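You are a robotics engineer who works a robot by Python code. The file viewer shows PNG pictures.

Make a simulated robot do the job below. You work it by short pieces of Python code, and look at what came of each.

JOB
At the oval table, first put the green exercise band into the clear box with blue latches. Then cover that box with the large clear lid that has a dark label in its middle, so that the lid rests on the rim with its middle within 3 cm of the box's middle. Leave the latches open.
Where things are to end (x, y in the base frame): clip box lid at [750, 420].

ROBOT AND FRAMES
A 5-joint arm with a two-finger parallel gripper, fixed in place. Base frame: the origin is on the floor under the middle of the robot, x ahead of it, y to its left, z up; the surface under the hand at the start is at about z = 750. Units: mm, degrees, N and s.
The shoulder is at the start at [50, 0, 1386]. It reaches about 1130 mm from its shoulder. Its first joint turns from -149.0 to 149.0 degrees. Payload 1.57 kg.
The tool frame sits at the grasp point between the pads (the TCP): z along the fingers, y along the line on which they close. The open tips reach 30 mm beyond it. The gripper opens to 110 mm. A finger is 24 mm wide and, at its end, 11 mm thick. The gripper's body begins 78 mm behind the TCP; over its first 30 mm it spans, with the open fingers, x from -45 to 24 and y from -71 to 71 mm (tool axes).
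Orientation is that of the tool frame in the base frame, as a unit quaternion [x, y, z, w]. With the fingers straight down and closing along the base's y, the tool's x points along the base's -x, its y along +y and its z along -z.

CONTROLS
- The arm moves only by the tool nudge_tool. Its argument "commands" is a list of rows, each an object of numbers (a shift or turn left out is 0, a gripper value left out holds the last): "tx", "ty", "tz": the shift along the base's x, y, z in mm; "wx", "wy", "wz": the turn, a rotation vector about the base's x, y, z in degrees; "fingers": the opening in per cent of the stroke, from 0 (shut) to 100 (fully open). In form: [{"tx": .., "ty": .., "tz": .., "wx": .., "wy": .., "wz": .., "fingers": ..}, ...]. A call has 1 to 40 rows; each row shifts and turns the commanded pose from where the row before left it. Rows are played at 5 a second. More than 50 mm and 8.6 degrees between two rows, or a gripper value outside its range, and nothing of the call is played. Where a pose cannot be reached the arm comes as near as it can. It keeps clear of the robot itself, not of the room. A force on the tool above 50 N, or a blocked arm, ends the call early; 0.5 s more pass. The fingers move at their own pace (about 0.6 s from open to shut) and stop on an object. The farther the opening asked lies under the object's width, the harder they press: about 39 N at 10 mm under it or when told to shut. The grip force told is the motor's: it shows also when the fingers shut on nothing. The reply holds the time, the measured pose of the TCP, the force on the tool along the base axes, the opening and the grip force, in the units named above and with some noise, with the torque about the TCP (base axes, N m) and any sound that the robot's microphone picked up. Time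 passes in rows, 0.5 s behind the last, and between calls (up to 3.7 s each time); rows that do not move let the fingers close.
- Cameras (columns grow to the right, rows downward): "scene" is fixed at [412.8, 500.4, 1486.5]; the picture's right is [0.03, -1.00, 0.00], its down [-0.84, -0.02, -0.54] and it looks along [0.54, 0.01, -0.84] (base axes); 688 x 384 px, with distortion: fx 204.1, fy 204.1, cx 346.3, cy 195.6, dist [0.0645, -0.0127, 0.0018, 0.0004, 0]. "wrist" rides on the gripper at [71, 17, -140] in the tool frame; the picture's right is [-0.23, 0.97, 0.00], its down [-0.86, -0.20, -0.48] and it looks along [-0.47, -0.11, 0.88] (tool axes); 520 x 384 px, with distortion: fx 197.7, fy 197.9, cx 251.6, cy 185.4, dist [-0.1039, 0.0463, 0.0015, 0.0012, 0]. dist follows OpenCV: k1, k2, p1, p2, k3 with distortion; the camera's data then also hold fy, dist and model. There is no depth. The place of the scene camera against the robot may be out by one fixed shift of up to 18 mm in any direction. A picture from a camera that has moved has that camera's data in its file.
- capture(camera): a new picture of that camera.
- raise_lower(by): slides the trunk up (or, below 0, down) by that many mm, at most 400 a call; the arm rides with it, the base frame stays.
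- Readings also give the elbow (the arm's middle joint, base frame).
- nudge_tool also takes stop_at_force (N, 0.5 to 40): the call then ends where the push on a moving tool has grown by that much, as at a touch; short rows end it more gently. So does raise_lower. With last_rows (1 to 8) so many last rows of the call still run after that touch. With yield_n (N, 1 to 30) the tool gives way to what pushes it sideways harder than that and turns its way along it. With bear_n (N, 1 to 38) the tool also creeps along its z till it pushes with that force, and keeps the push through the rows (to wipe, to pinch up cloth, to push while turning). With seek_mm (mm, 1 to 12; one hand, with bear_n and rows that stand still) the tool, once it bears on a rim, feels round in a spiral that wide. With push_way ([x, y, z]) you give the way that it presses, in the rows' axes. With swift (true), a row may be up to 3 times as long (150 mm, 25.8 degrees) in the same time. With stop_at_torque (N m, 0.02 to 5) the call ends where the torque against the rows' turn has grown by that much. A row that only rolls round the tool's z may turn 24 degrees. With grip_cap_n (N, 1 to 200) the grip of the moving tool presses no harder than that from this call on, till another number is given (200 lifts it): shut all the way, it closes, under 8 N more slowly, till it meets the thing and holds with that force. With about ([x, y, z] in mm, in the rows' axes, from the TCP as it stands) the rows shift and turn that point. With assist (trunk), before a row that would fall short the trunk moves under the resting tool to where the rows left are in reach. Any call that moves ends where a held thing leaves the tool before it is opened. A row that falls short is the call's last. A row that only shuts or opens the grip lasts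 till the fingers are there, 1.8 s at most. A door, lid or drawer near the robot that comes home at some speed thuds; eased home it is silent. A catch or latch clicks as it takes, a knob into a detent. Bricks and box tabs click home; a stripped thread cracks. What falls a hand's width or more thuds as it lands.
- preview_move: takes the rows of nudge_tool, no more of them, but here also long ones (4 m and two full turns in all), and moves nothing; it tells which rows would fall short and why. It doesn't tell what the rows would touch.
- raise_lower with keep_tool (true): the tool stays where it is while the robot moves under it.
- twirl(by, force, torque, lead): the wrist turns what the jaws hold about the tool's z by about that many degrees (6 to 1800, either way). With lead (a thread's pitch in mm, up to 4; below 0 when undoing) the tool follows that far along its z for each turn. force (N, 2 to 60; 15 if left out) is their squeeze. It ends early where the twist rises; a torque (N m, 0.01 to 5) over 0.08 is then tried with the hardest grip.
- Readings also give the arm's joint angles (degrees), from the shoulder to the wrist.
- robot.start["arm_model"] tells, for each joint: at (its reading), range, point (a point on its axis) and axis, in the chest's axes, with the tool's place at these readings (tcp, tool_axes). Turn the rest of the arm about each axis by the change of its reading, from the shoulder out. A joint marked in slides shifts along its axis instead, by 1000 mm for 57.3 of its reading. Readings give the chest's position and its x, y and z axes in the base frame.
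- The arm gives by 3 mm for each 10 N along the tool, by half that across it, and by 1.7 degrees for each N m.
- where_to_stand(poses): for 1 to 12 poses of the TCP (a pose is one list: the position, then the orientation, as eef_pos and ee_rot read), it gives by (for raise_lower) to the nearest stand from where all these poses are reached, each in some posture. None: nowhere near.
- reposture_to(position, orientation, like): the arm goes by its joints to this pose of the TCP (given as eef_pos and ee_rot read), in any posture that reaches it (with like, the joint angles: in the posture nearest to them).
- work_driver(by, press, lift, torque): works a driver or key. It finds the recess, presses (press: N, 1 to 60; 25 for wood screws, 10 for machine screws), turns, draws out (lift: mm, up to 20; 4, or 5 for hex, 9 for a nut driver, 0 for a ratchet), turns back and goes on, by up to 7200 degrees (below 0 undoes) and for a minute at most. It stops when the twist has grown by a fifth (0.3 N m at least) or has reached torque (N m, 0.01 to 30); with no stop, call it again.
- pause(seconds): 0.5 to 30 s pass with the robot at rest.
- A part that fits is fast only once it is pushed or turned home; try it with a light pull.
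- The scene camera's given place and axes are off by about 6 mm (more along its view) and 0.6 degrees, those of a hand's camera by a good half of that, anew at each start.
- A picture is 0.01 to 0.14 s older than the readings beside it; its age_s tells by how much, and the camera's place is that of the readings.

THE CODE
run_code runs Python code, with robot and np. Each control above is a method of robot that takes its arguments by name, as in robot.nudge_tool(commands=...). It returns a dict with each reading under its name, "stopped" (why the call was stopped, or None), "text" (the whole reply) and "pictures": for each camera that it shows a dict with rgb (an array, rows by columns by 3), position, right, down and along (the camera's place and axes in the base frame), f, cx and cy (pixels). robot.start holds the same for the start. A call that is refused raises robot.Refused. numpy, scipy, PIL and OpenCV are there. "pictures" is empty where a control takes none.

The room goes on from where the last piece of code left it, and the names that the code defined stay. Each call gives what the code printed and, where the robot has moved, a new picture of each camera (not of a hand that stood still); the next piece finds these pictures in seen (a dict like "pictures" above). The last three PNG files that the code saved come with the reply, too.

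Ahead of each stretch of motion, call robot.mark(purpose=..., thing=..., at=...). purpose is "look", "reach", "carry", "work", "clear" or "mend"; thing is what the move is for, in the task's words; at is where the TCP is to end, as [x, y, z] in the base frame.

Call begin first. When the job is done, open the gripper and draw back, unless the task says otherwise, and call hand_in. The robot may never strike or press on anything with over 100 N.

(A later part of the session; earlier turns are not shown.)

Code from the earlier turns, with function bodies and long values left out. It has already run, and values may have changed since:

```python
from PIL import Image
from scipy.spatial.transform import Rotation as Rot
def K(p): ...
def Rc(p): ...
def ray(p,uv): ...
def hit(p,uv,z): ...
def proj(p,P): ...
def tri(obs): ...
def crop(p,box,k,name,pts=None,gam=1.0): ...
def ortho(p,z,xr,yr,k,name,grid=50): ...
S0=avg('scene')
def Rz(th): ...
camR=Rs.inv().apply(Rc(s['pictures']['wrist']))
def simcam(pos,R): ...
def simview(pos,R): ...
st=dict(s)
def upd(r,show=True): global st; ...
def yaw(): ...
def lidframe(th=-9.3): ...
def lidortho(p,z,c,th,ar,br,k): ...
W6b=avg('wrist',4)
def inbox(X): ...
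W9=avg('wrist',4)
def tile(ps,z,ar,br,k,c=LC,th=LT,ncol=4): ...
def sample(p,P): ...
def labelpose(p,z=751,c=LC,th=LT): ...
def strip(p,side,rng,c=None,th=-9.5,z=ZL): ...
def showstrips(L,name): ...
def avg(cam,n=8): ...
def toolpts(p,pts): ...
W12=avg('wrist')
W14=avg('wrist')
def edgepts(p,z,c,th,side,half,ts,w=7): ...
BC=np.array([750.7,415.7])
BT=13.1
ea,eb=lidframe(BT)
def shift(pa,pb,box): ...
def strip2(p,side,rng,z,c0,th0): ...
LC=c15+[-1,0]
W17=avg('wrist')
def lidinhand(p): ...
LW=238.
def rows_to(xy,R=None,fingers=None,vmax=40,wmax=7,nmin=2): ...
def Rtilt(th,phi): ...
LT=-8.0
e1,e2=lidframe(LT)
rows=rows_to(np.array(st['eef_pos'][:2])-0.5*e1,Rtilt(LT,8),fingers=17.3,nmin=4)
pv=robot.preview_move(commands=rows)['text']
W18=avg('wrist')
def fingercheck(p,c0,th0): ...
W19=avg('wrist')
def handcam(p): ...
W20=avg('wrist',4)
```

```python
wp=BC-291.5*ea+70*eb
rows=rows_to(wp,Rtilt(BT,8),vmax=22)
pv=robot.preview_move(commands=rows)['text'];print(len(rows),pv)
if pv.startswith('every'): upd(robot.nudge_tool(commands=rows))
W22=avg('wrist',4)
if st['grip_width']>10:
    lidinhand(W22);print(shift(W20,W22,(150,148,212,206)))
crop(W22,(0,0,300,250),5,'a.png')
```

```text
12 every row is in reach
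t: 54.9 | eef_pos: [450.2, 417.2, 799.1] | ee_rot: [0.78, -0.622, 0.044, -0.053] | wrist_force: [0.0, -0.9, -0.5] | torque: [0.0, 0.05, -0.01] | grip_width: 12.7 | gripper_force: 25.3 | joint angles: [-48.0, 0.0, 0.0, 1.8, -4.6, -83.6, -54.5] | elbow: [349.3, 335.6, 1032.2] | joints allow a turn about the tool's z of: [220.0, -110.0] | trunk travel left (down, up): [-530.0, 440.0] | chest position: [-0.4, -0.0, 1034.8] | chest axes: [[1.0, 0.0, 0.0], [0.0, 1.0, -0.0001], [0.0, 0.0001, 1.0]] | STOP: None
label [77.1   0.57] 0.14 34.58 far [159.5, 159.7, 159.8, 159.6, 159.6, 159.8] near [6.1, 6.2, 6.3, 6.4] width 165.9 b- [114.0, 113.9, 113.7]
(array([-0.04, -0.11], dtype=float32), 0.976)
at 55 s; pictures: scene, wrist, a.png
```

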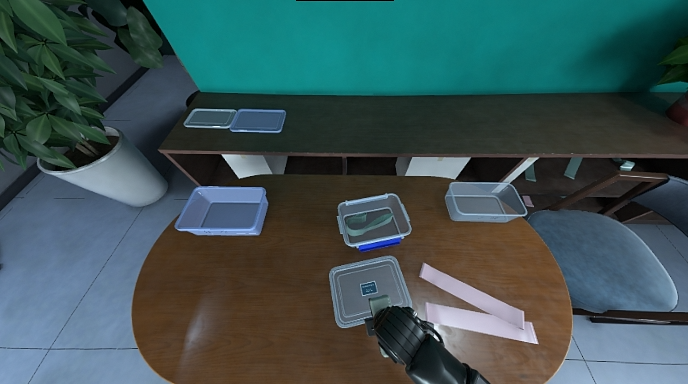

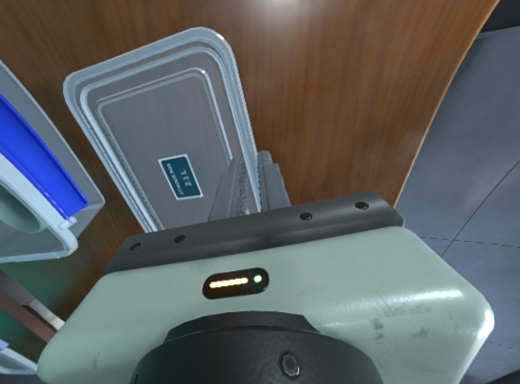

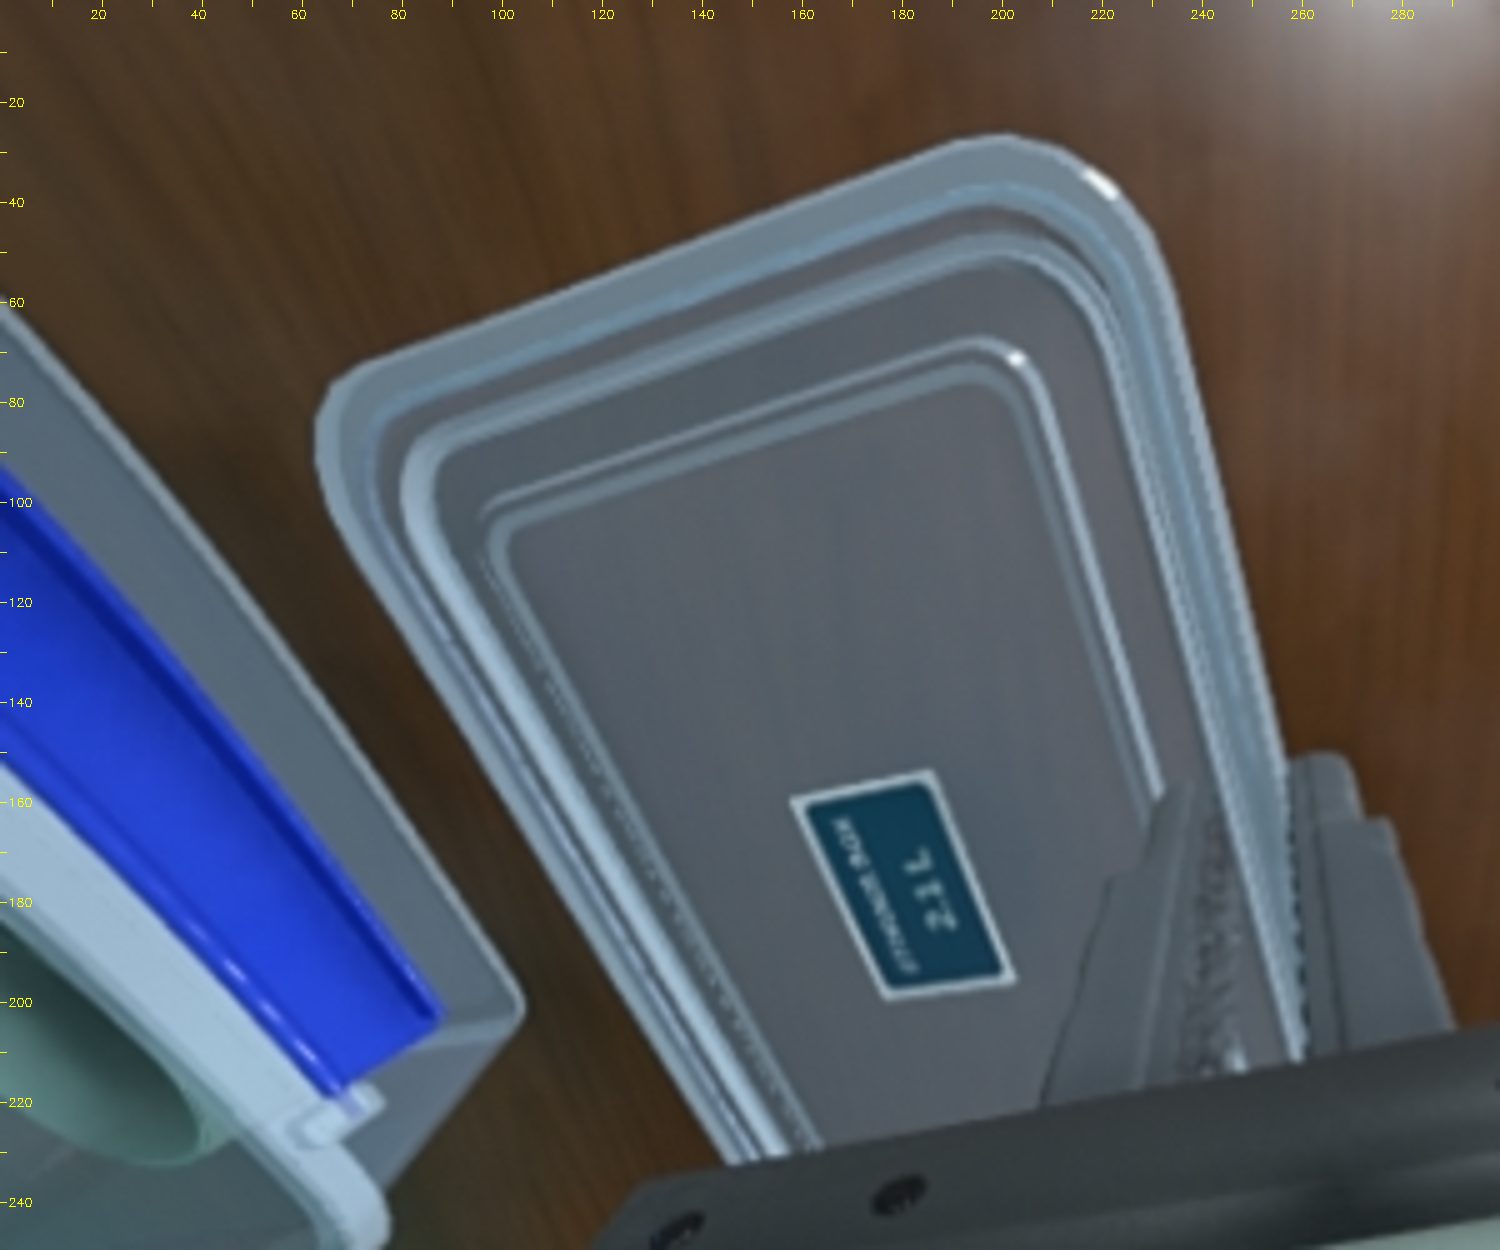

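```python
upd(robot.raise_lower(by=73))
Wt=avg('wrist',1)
sh=shift(W20,Wt,(150,148,212,206));print(sh)
if st['grip_width']>11 and not st['stopped'] and np.abs(sh[0]).max()<1:
    tg=BC-81.5*ea-0.8*eb+[.8,.8]
    rows=rows_to(tg,Rtilt(BT,8.1),vmax=22)
    pv=robot.preview_move(commands=rows)['text'];print(len(rows),pv)
    if pv.startswith('every'): upd(robot.nudge_tool(commands=rows))
W23=avg('wrist');S23=avg('scene',4)
print(toolpts(W23,[[0,0,0],[0,0,30]]))
if st['grip_width']>10:
    lidinhand(W23);print(shift(W20,W23,(150,148,212,206)))
crop(W23,(30,0,320,250),5,'a.png')
crop(S23,(320,170,430,270),9,'b.png')
Image.fromarray(lidortho(W23,823,BC,BT,(-110,110),(-135,80),5)).save('c.png')
```

```text
t: 56.3 | eef_pos: [451.6, 417.5, 871.9] | ee_rot: [0.78, -0.622, 0.044, -0.053] | wrist_force: [-0.2, -0.4, -0.2] | torque: [0.0, 0.04, 0.0] | grip_width: 12.7 | gripper_force: 24.9 | joint angles: [-48.0, 0.0, 0.0, 1.8, -4.6, -83.6, -54.5] | elbow: [350.9, 335.8, 1106.9] | trunk travel left (down, up): [-603.0, 367.0] | chest position: [-0.0, -0.5, 1107.9] | chest axes: [[1.0, 0.0, 0.0], [0.0, 1.0, 0.0], [0.0, 0.0, 1.0]] | STOP: None
(array([-0.06, -0.13], dtype=float32), 0.984)
16 every row is in reach
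t: 59.9 | eef_pos: [670.6, 398.1, 872.4] | ee_rot: [0.782, -0.619, 0.047, -0.056] | wrist_force: [0.1, 0.3, -0.2] | torque: [-0.04, 0.04, 0.02] | grip_width: 12.7 | gripper_force: 25.5 | joint angles: [-33.6, 0.0, 0.0, 10.6, -3.1, -82.2, -69.5] | elbow: [557.1, 334.0, 1105.5] | joints allow a turn about the tool's z of: [240.0, -100.0] | trunk travel left (down, up): [-603.0, 367.0] | chest position: [0.1, -0.4, 1107.4] | chest axes: [[1.0, 0.0, -0.0001], [0.0, 1.0, -0.0001], [0.0001, 0.0001, 1.0]] | STOP: None
[[669.89316302 394.66285667 872.52696999]
 [674.16736273 395.53163185 842.84572261]]
label [77.64  0.8 ] -0.1 35.0 far [161.3, 161.2, 161.3, 161.3, 161.5, 161.4] near [6.1, 6.3, 6.2, 6.1] width 167.45 b- [114.4, 116.5, 114.4]
(array([-0.06, -0.19], dtype=float32), 0.868)
at 60 s; pictures: scene, wrist, a.png, b.png, c.png
```

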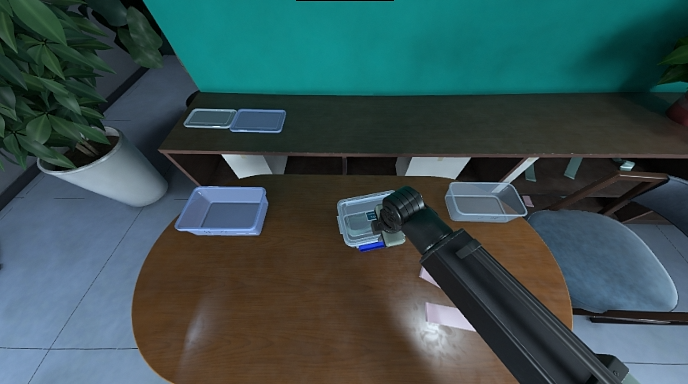

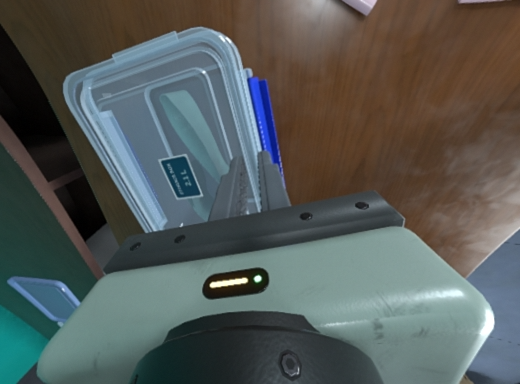

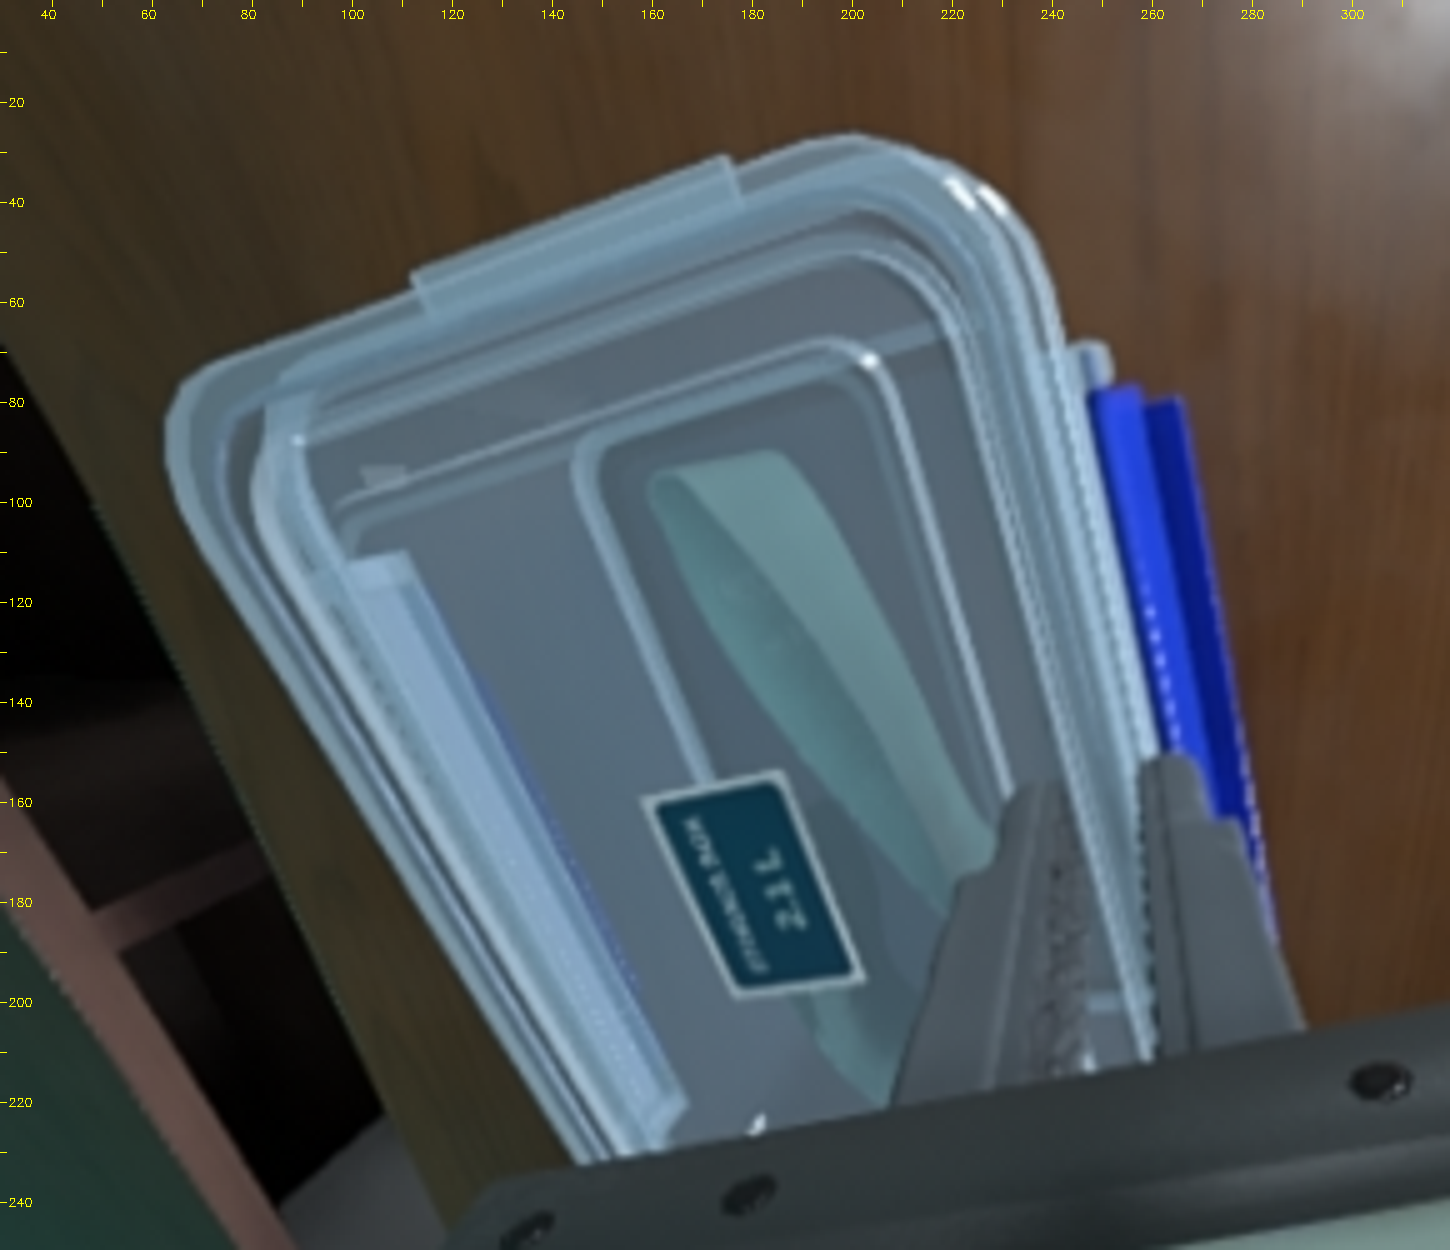

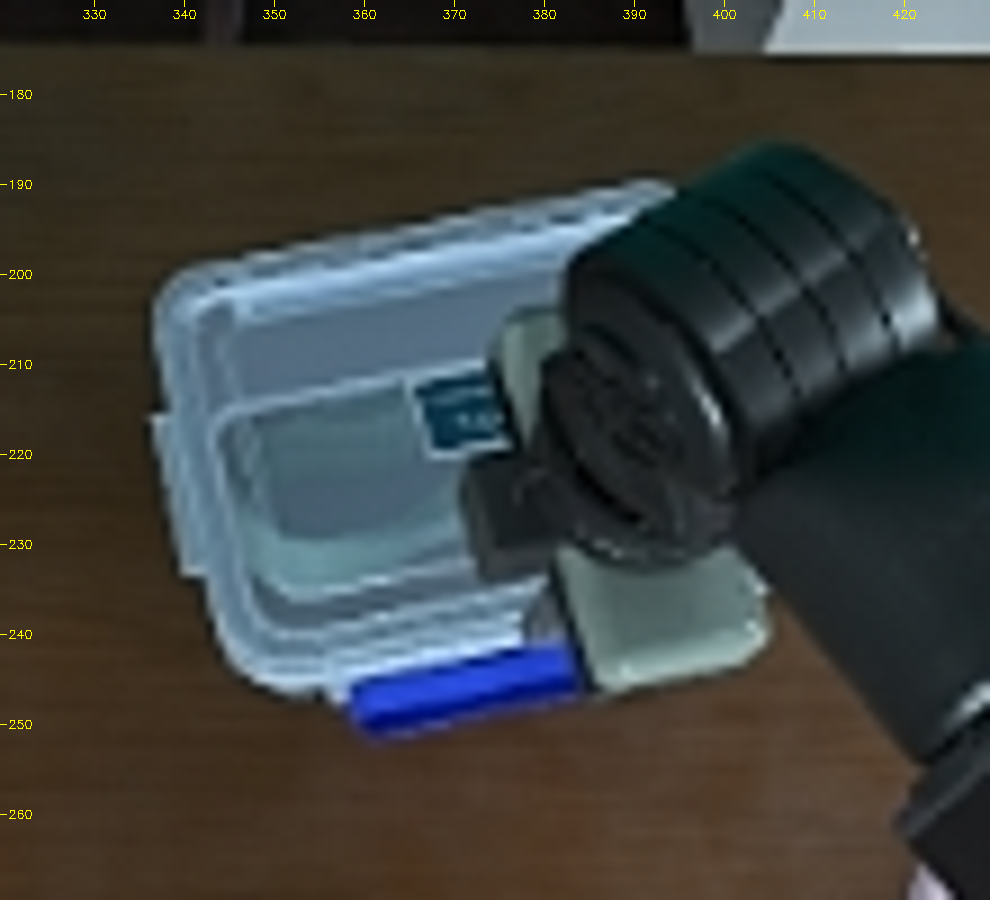

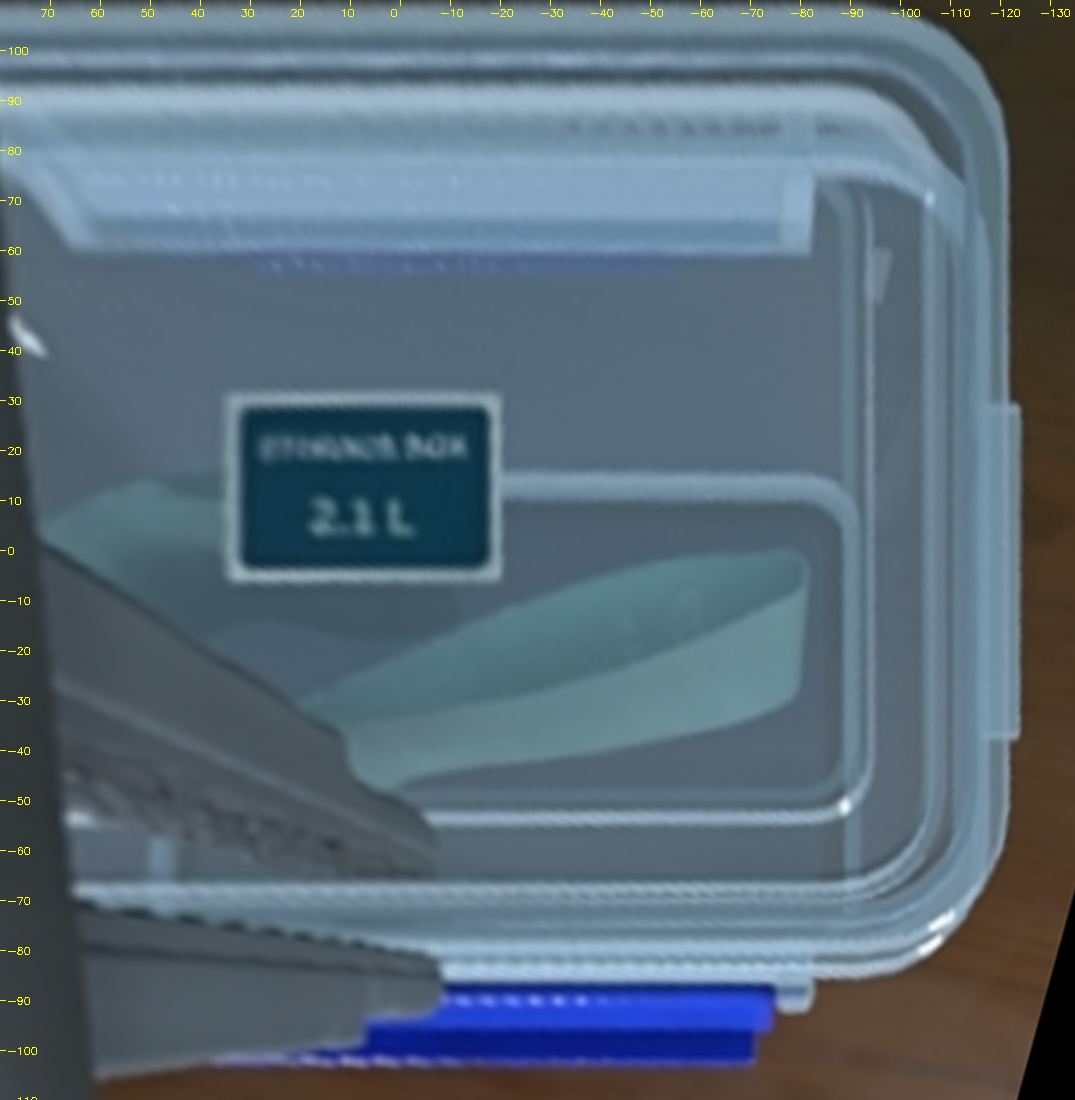

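```python
Image.fromarray(np.hstack([lidortho(W23,z,BC,BT,(-100,100),(-130,-20),6) for z in (821,842.5)])).save('a.png')
Image.fromarray(np.hstack([lidortho(p,821,BC,BT,(-100,100),(-130,-20),6) for p in (W9,W6b)])).save('b.png')
for k,a,b in [('tab far',(111.5,54),(197,28.5)),('tab near',(175.3,30.3),(243.2,15.3))]:
    X,e=tri([(W23,np.array(a)),(W6b,np.array(b))]);print(k,inbox(X),e)
X,e=tri([(W23,np.array((111.5,54))),(W9,np.array((163.5,13)))]);print(inbox(X),e)
```

```text
tab far [  35.  -125.   814.9] [array([0.9, 1.6]), array([-0.3, -1.1])]
tab near [ -34.3 -124.6  814.7] [array([0.7, 1.9]), array([-0.1, -1.2])]
[  33.1 -124.7  817. ] [array([1. , 1.3]), array([-0.8, -1.7])]
at 60 s; pictures: a.png, b.png
```

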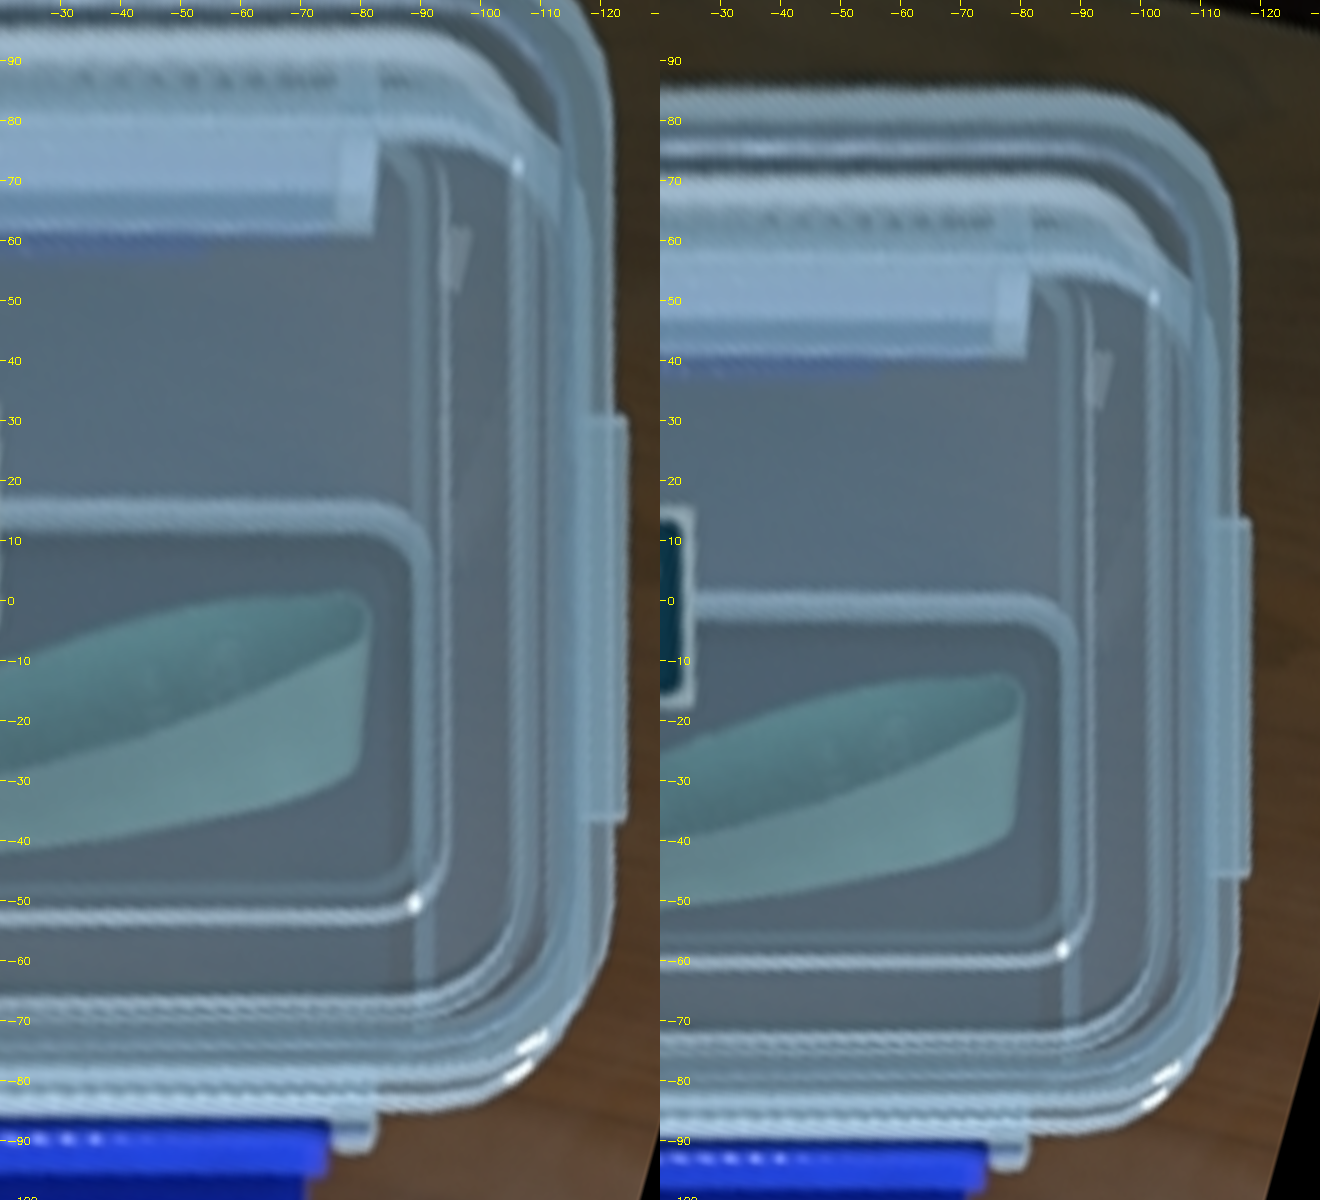

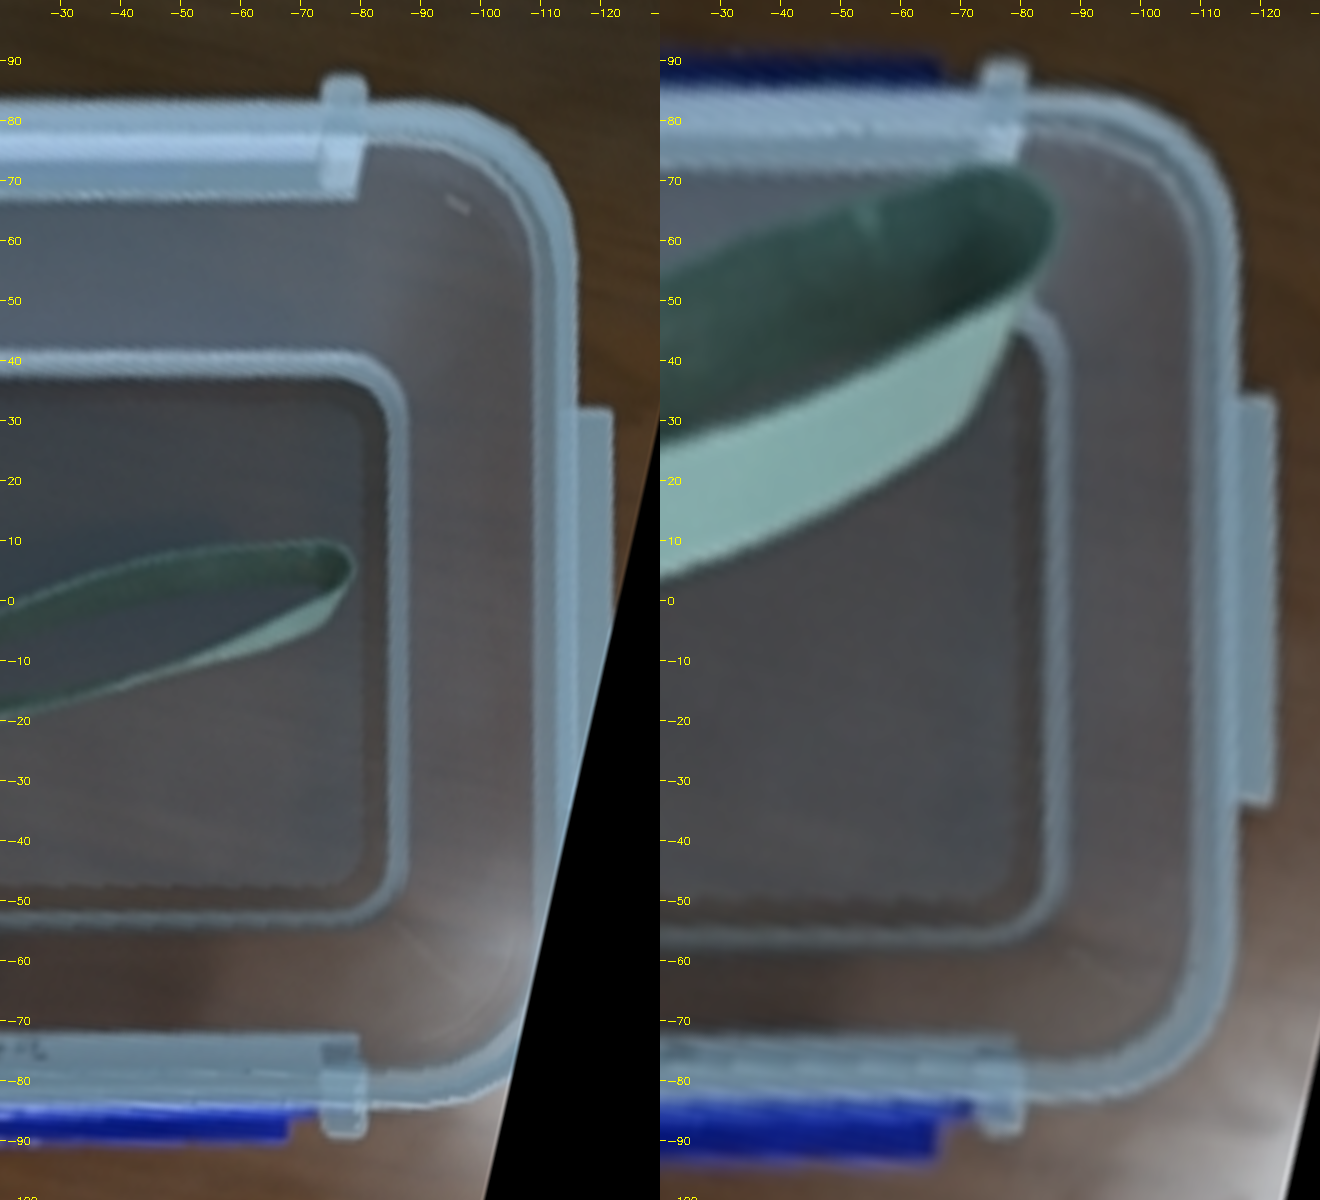

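```python
d=-1.8*eb
robot.mark(purpose='carry',thing='large clear lid',at=[671,395,853])
upd(robot.nudge_tool(commands=[{'tx':float(d[0]),'ty':float(d[1])}]))
Wt=avg('wrist',2)
print(shift(W23,Wt,(244,60,275,95)))
upd(robot.raise_lower(by=-23,stop_at_force=2.5))
W24=avg('wrist');S24=avg('scene',4)
print(toolpts(W24,[[0,0,0],[0,0,30]]))
if st['grip_width']>10:
    lidinhand(W24);print(shift(W23,W24,(150,148,212,206)))
crop(W24,(30,0,320,250),5,'a.png')
crop(S24,(320,170,430,270),9,'b.png')
Image.fromarray(lidortho(W24,822,BC,BT,(-110,110),(-135,80),5)).save('c.png')
```

```text
t: 60.4 | eef_pos: [670.0, 396.2, 871.8] | ee_rot: [0.782, -0.619, 0.047, -0.056] | wrist_force: [-0.2, 0.2, -0.5] | torque: [-0.02, 0.08, -0.01] | grip_width: 12.7 | gripper_force: 25.3 | joint angles: [-33.5, 0.0, 0.0, 10.5, -3.1, -82.2, -69.6] | elbow: [556.7, 333.8, 1107.3] | joints allow a turn about the tool's z of: [240.0, -100.0] | trunk travel left (down, up): [-603.0, 367.0] | chest position: [0.1, -0.5, 1107.8] | chest axes: [[1.0, 0.0, -0.0001], [0.0, 1.0, 0.0], [0.0001, 0.0, 1.0]] | STOP: None
(array([0.33, 2.15], dtype=float32), 0.99)
t: 62.1 | eef_pos: [671.3, 396.3, 859.1] | ee_rot: [0.782, -0.619, 0.046, -0.056] | wrist_force: [-1.0, 0.8, 0.0] | torque: [-0.02, 0.05, -0.02] | grip_width: 12.7 | gripper_force: 25.6 | joint angles: [-33.4, 0.0, 0.0, 10.6, -3.0, -82.2, -69.7] | elbow: [557.7, 333.0, 1092.9] | trunk travel left (down, up): [-589.0, 381.0] | chest position: [-0.8, -0.8, 1093.0] | chest axes: [[1.0, 0.0, 0.0001], [0.0, 1.0, 0.0001], [-0.0001, -0.0001, 1.0]] | stopped: the force on the tool changed by as much as was asked; the commanded pose is now the measured one | STOP: the force on the tool changed by as much as was asked; the commanded pose is now the measured one
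[[669.93944712 393.56461826 858.18371506]
 [674.18532388 394.39000949 828.49716491]]
label [79.44  1.8 ] -0.78 35.91 far [168.0, 168.0, 168.0, 168.0, 168.0, 168.0] near [2.6, 1.6, 2.6, 2.6] width 170.35 b- [115.7, 118.7, 116.8]
(array([-1.21,  1.16], dtype=float32), 0.882)
at 63 s; pictures: scene, wrist, a.png, b.png, c.png
```

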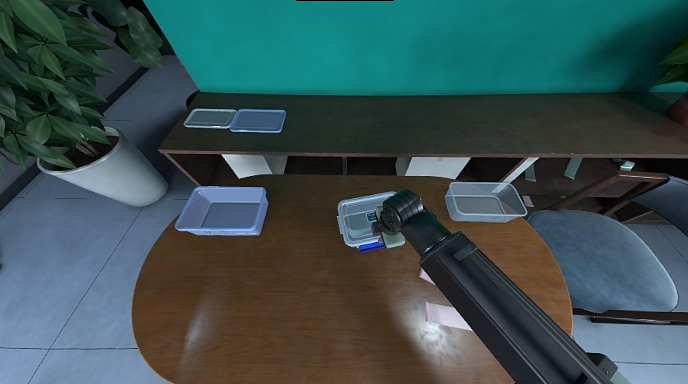

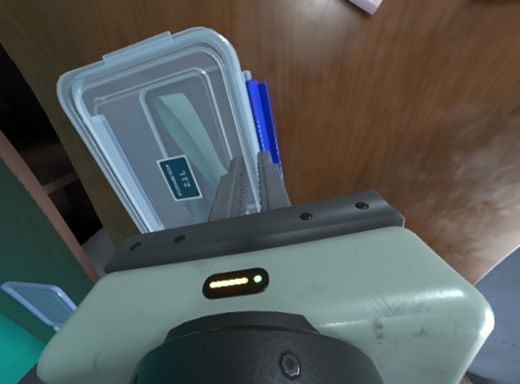

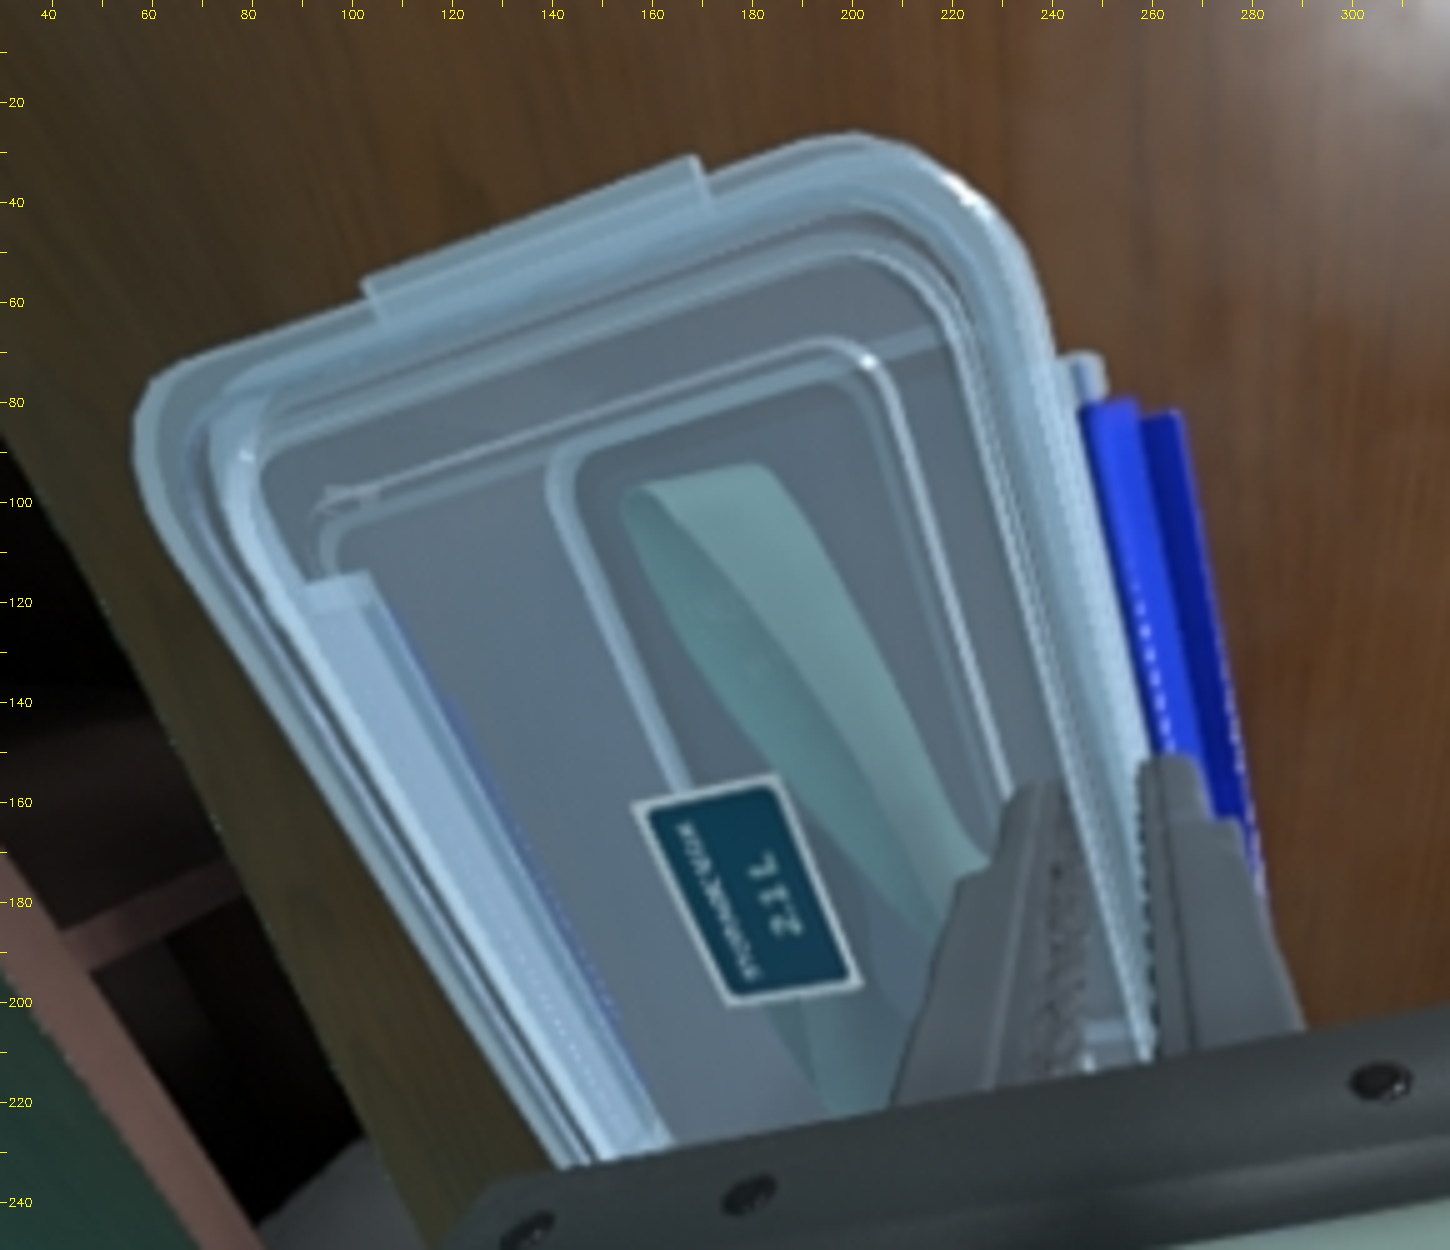

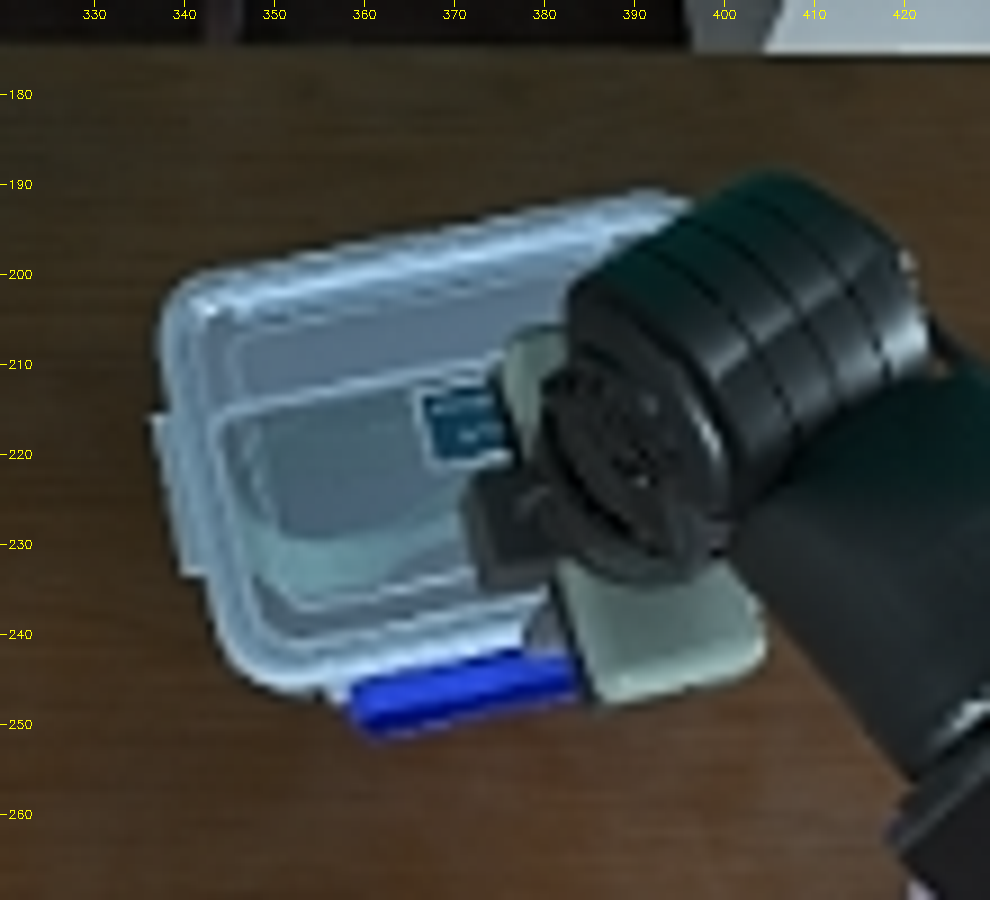

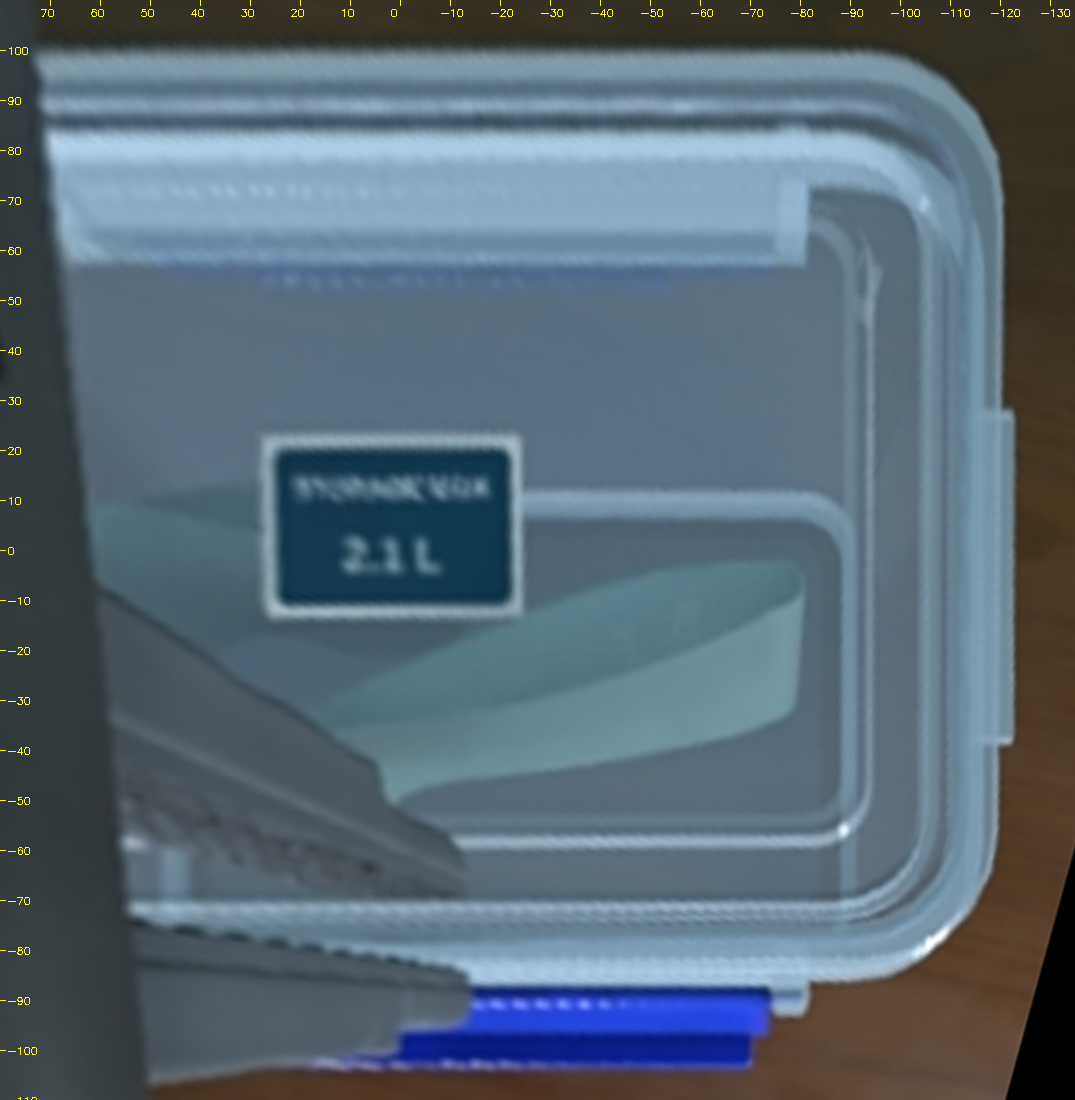

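```python
print('box shift px',shift(S0,S24,(354,245,375,256)),shift(S23,S24,(354,245,375,256)))
d=-2.2*ea
robot.mark(purpose='carry',thing='large clear lid',at=[669,395,853])
upd(robot.nudge_tool(commands=[{'tx':float(d[0]),'ty':float(d[1])}]))
Wt=avg('wrist',3)
print(shift(W24,Wt,(244,60,275,95)),shift(W24,Wt,(150,148,212,206)))
upd(robot.raise_lower(by=-2.5,stop_at_force=2.5))
W25=avg('wrist')
print(toolpts(W25,[[0,0,0],[0,0,30]]))
print(shift(W24,W25,(244,60,275,95)),shift(W24,W25,(150,148,212,206)))
crop(W25,(30,0,320,250),5,'a.png')
Image.fromarray(lidortho(W25,822,BC,BT,(-110,110),(-135,80),5)).save('c.png')
```

```text
box shift px (array([-0.05, -0.01], dtype=float32), 0.994) (array([-0.01,  0.  ], dtype=float32), 0.999)
t: 63.1 | eef_pos: [669.3, 395.9, 858.3] | ee_rot: [0.782, -0.619, 0.047, -0.056] | wrist_force: [0.9, 0.6, -1.5] | torque: [-0.02, 0.04, -0.02] | grip_width: 12.7 | gripper_force: 25.3 | joint angles: [-33.5, 0.0, 0.0, 10.5, -3.1, -82.2, -69.5] | elbow: [553.6, 332.7, 1091.1] | joints allow a turn about the tool's z of: [240.0, -100.0] | trunk travel left (down, up): [-589.0, 381.0] | chest position: [-0.6, -0.6, 1093.0] | chest axes: [[1.0, 0.0, -0.0001], [0.0, 1.0, -0.0001], [0.0001, 0.0001, 1.0]] | STOP: None
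(array([-2.07, -0.08], dtype=float32), 0.993) (array([-0.04,  0.  ], dtype=float32), 0.991)
t: 64.0 | eef_pos: [669.5, 396.0, 857.0] | ee_rot: [0.782, -0.619, 0.046, -0.057] | wrist_force: [0.0, -0.3, 3.1] | torque: [0.02, 0.08, -0.04] | grip_width: 12.7 | gripper_force: 25.3 | joint angles: [-33.5, 0.0, 0.0, 10.5, -3.1, -82.2, -69.5] | elbow: [552.3, 333.7, 1092.4] | trunk travel left (down, up): [-588.0, 382.0] | chest position: [-0.8, 0.1, 1091.6] | chest axes: [[1.0, 0.0, 0.0001], [0.0, 1.0, 0.0001], [-0.0001, -0.0001, 1.0]] | stopped: the force on the tool changed by as much as was asked; the commanded pose is now the measured one | STOP: the force on the tool changed by as much as was asked; the commanded pose is now the measured one
[[667.81684484 393.66840622 857.50383525]
 [672.14216705 394.51649349 827.82939615]]
(array([-2.22, -0.07], dtype=float32), 0.962) (array([ 0.07, -0.13], dtype=float32), 0.977)
at 64 s; pictures: scene, wrist, a.png, c.png
```

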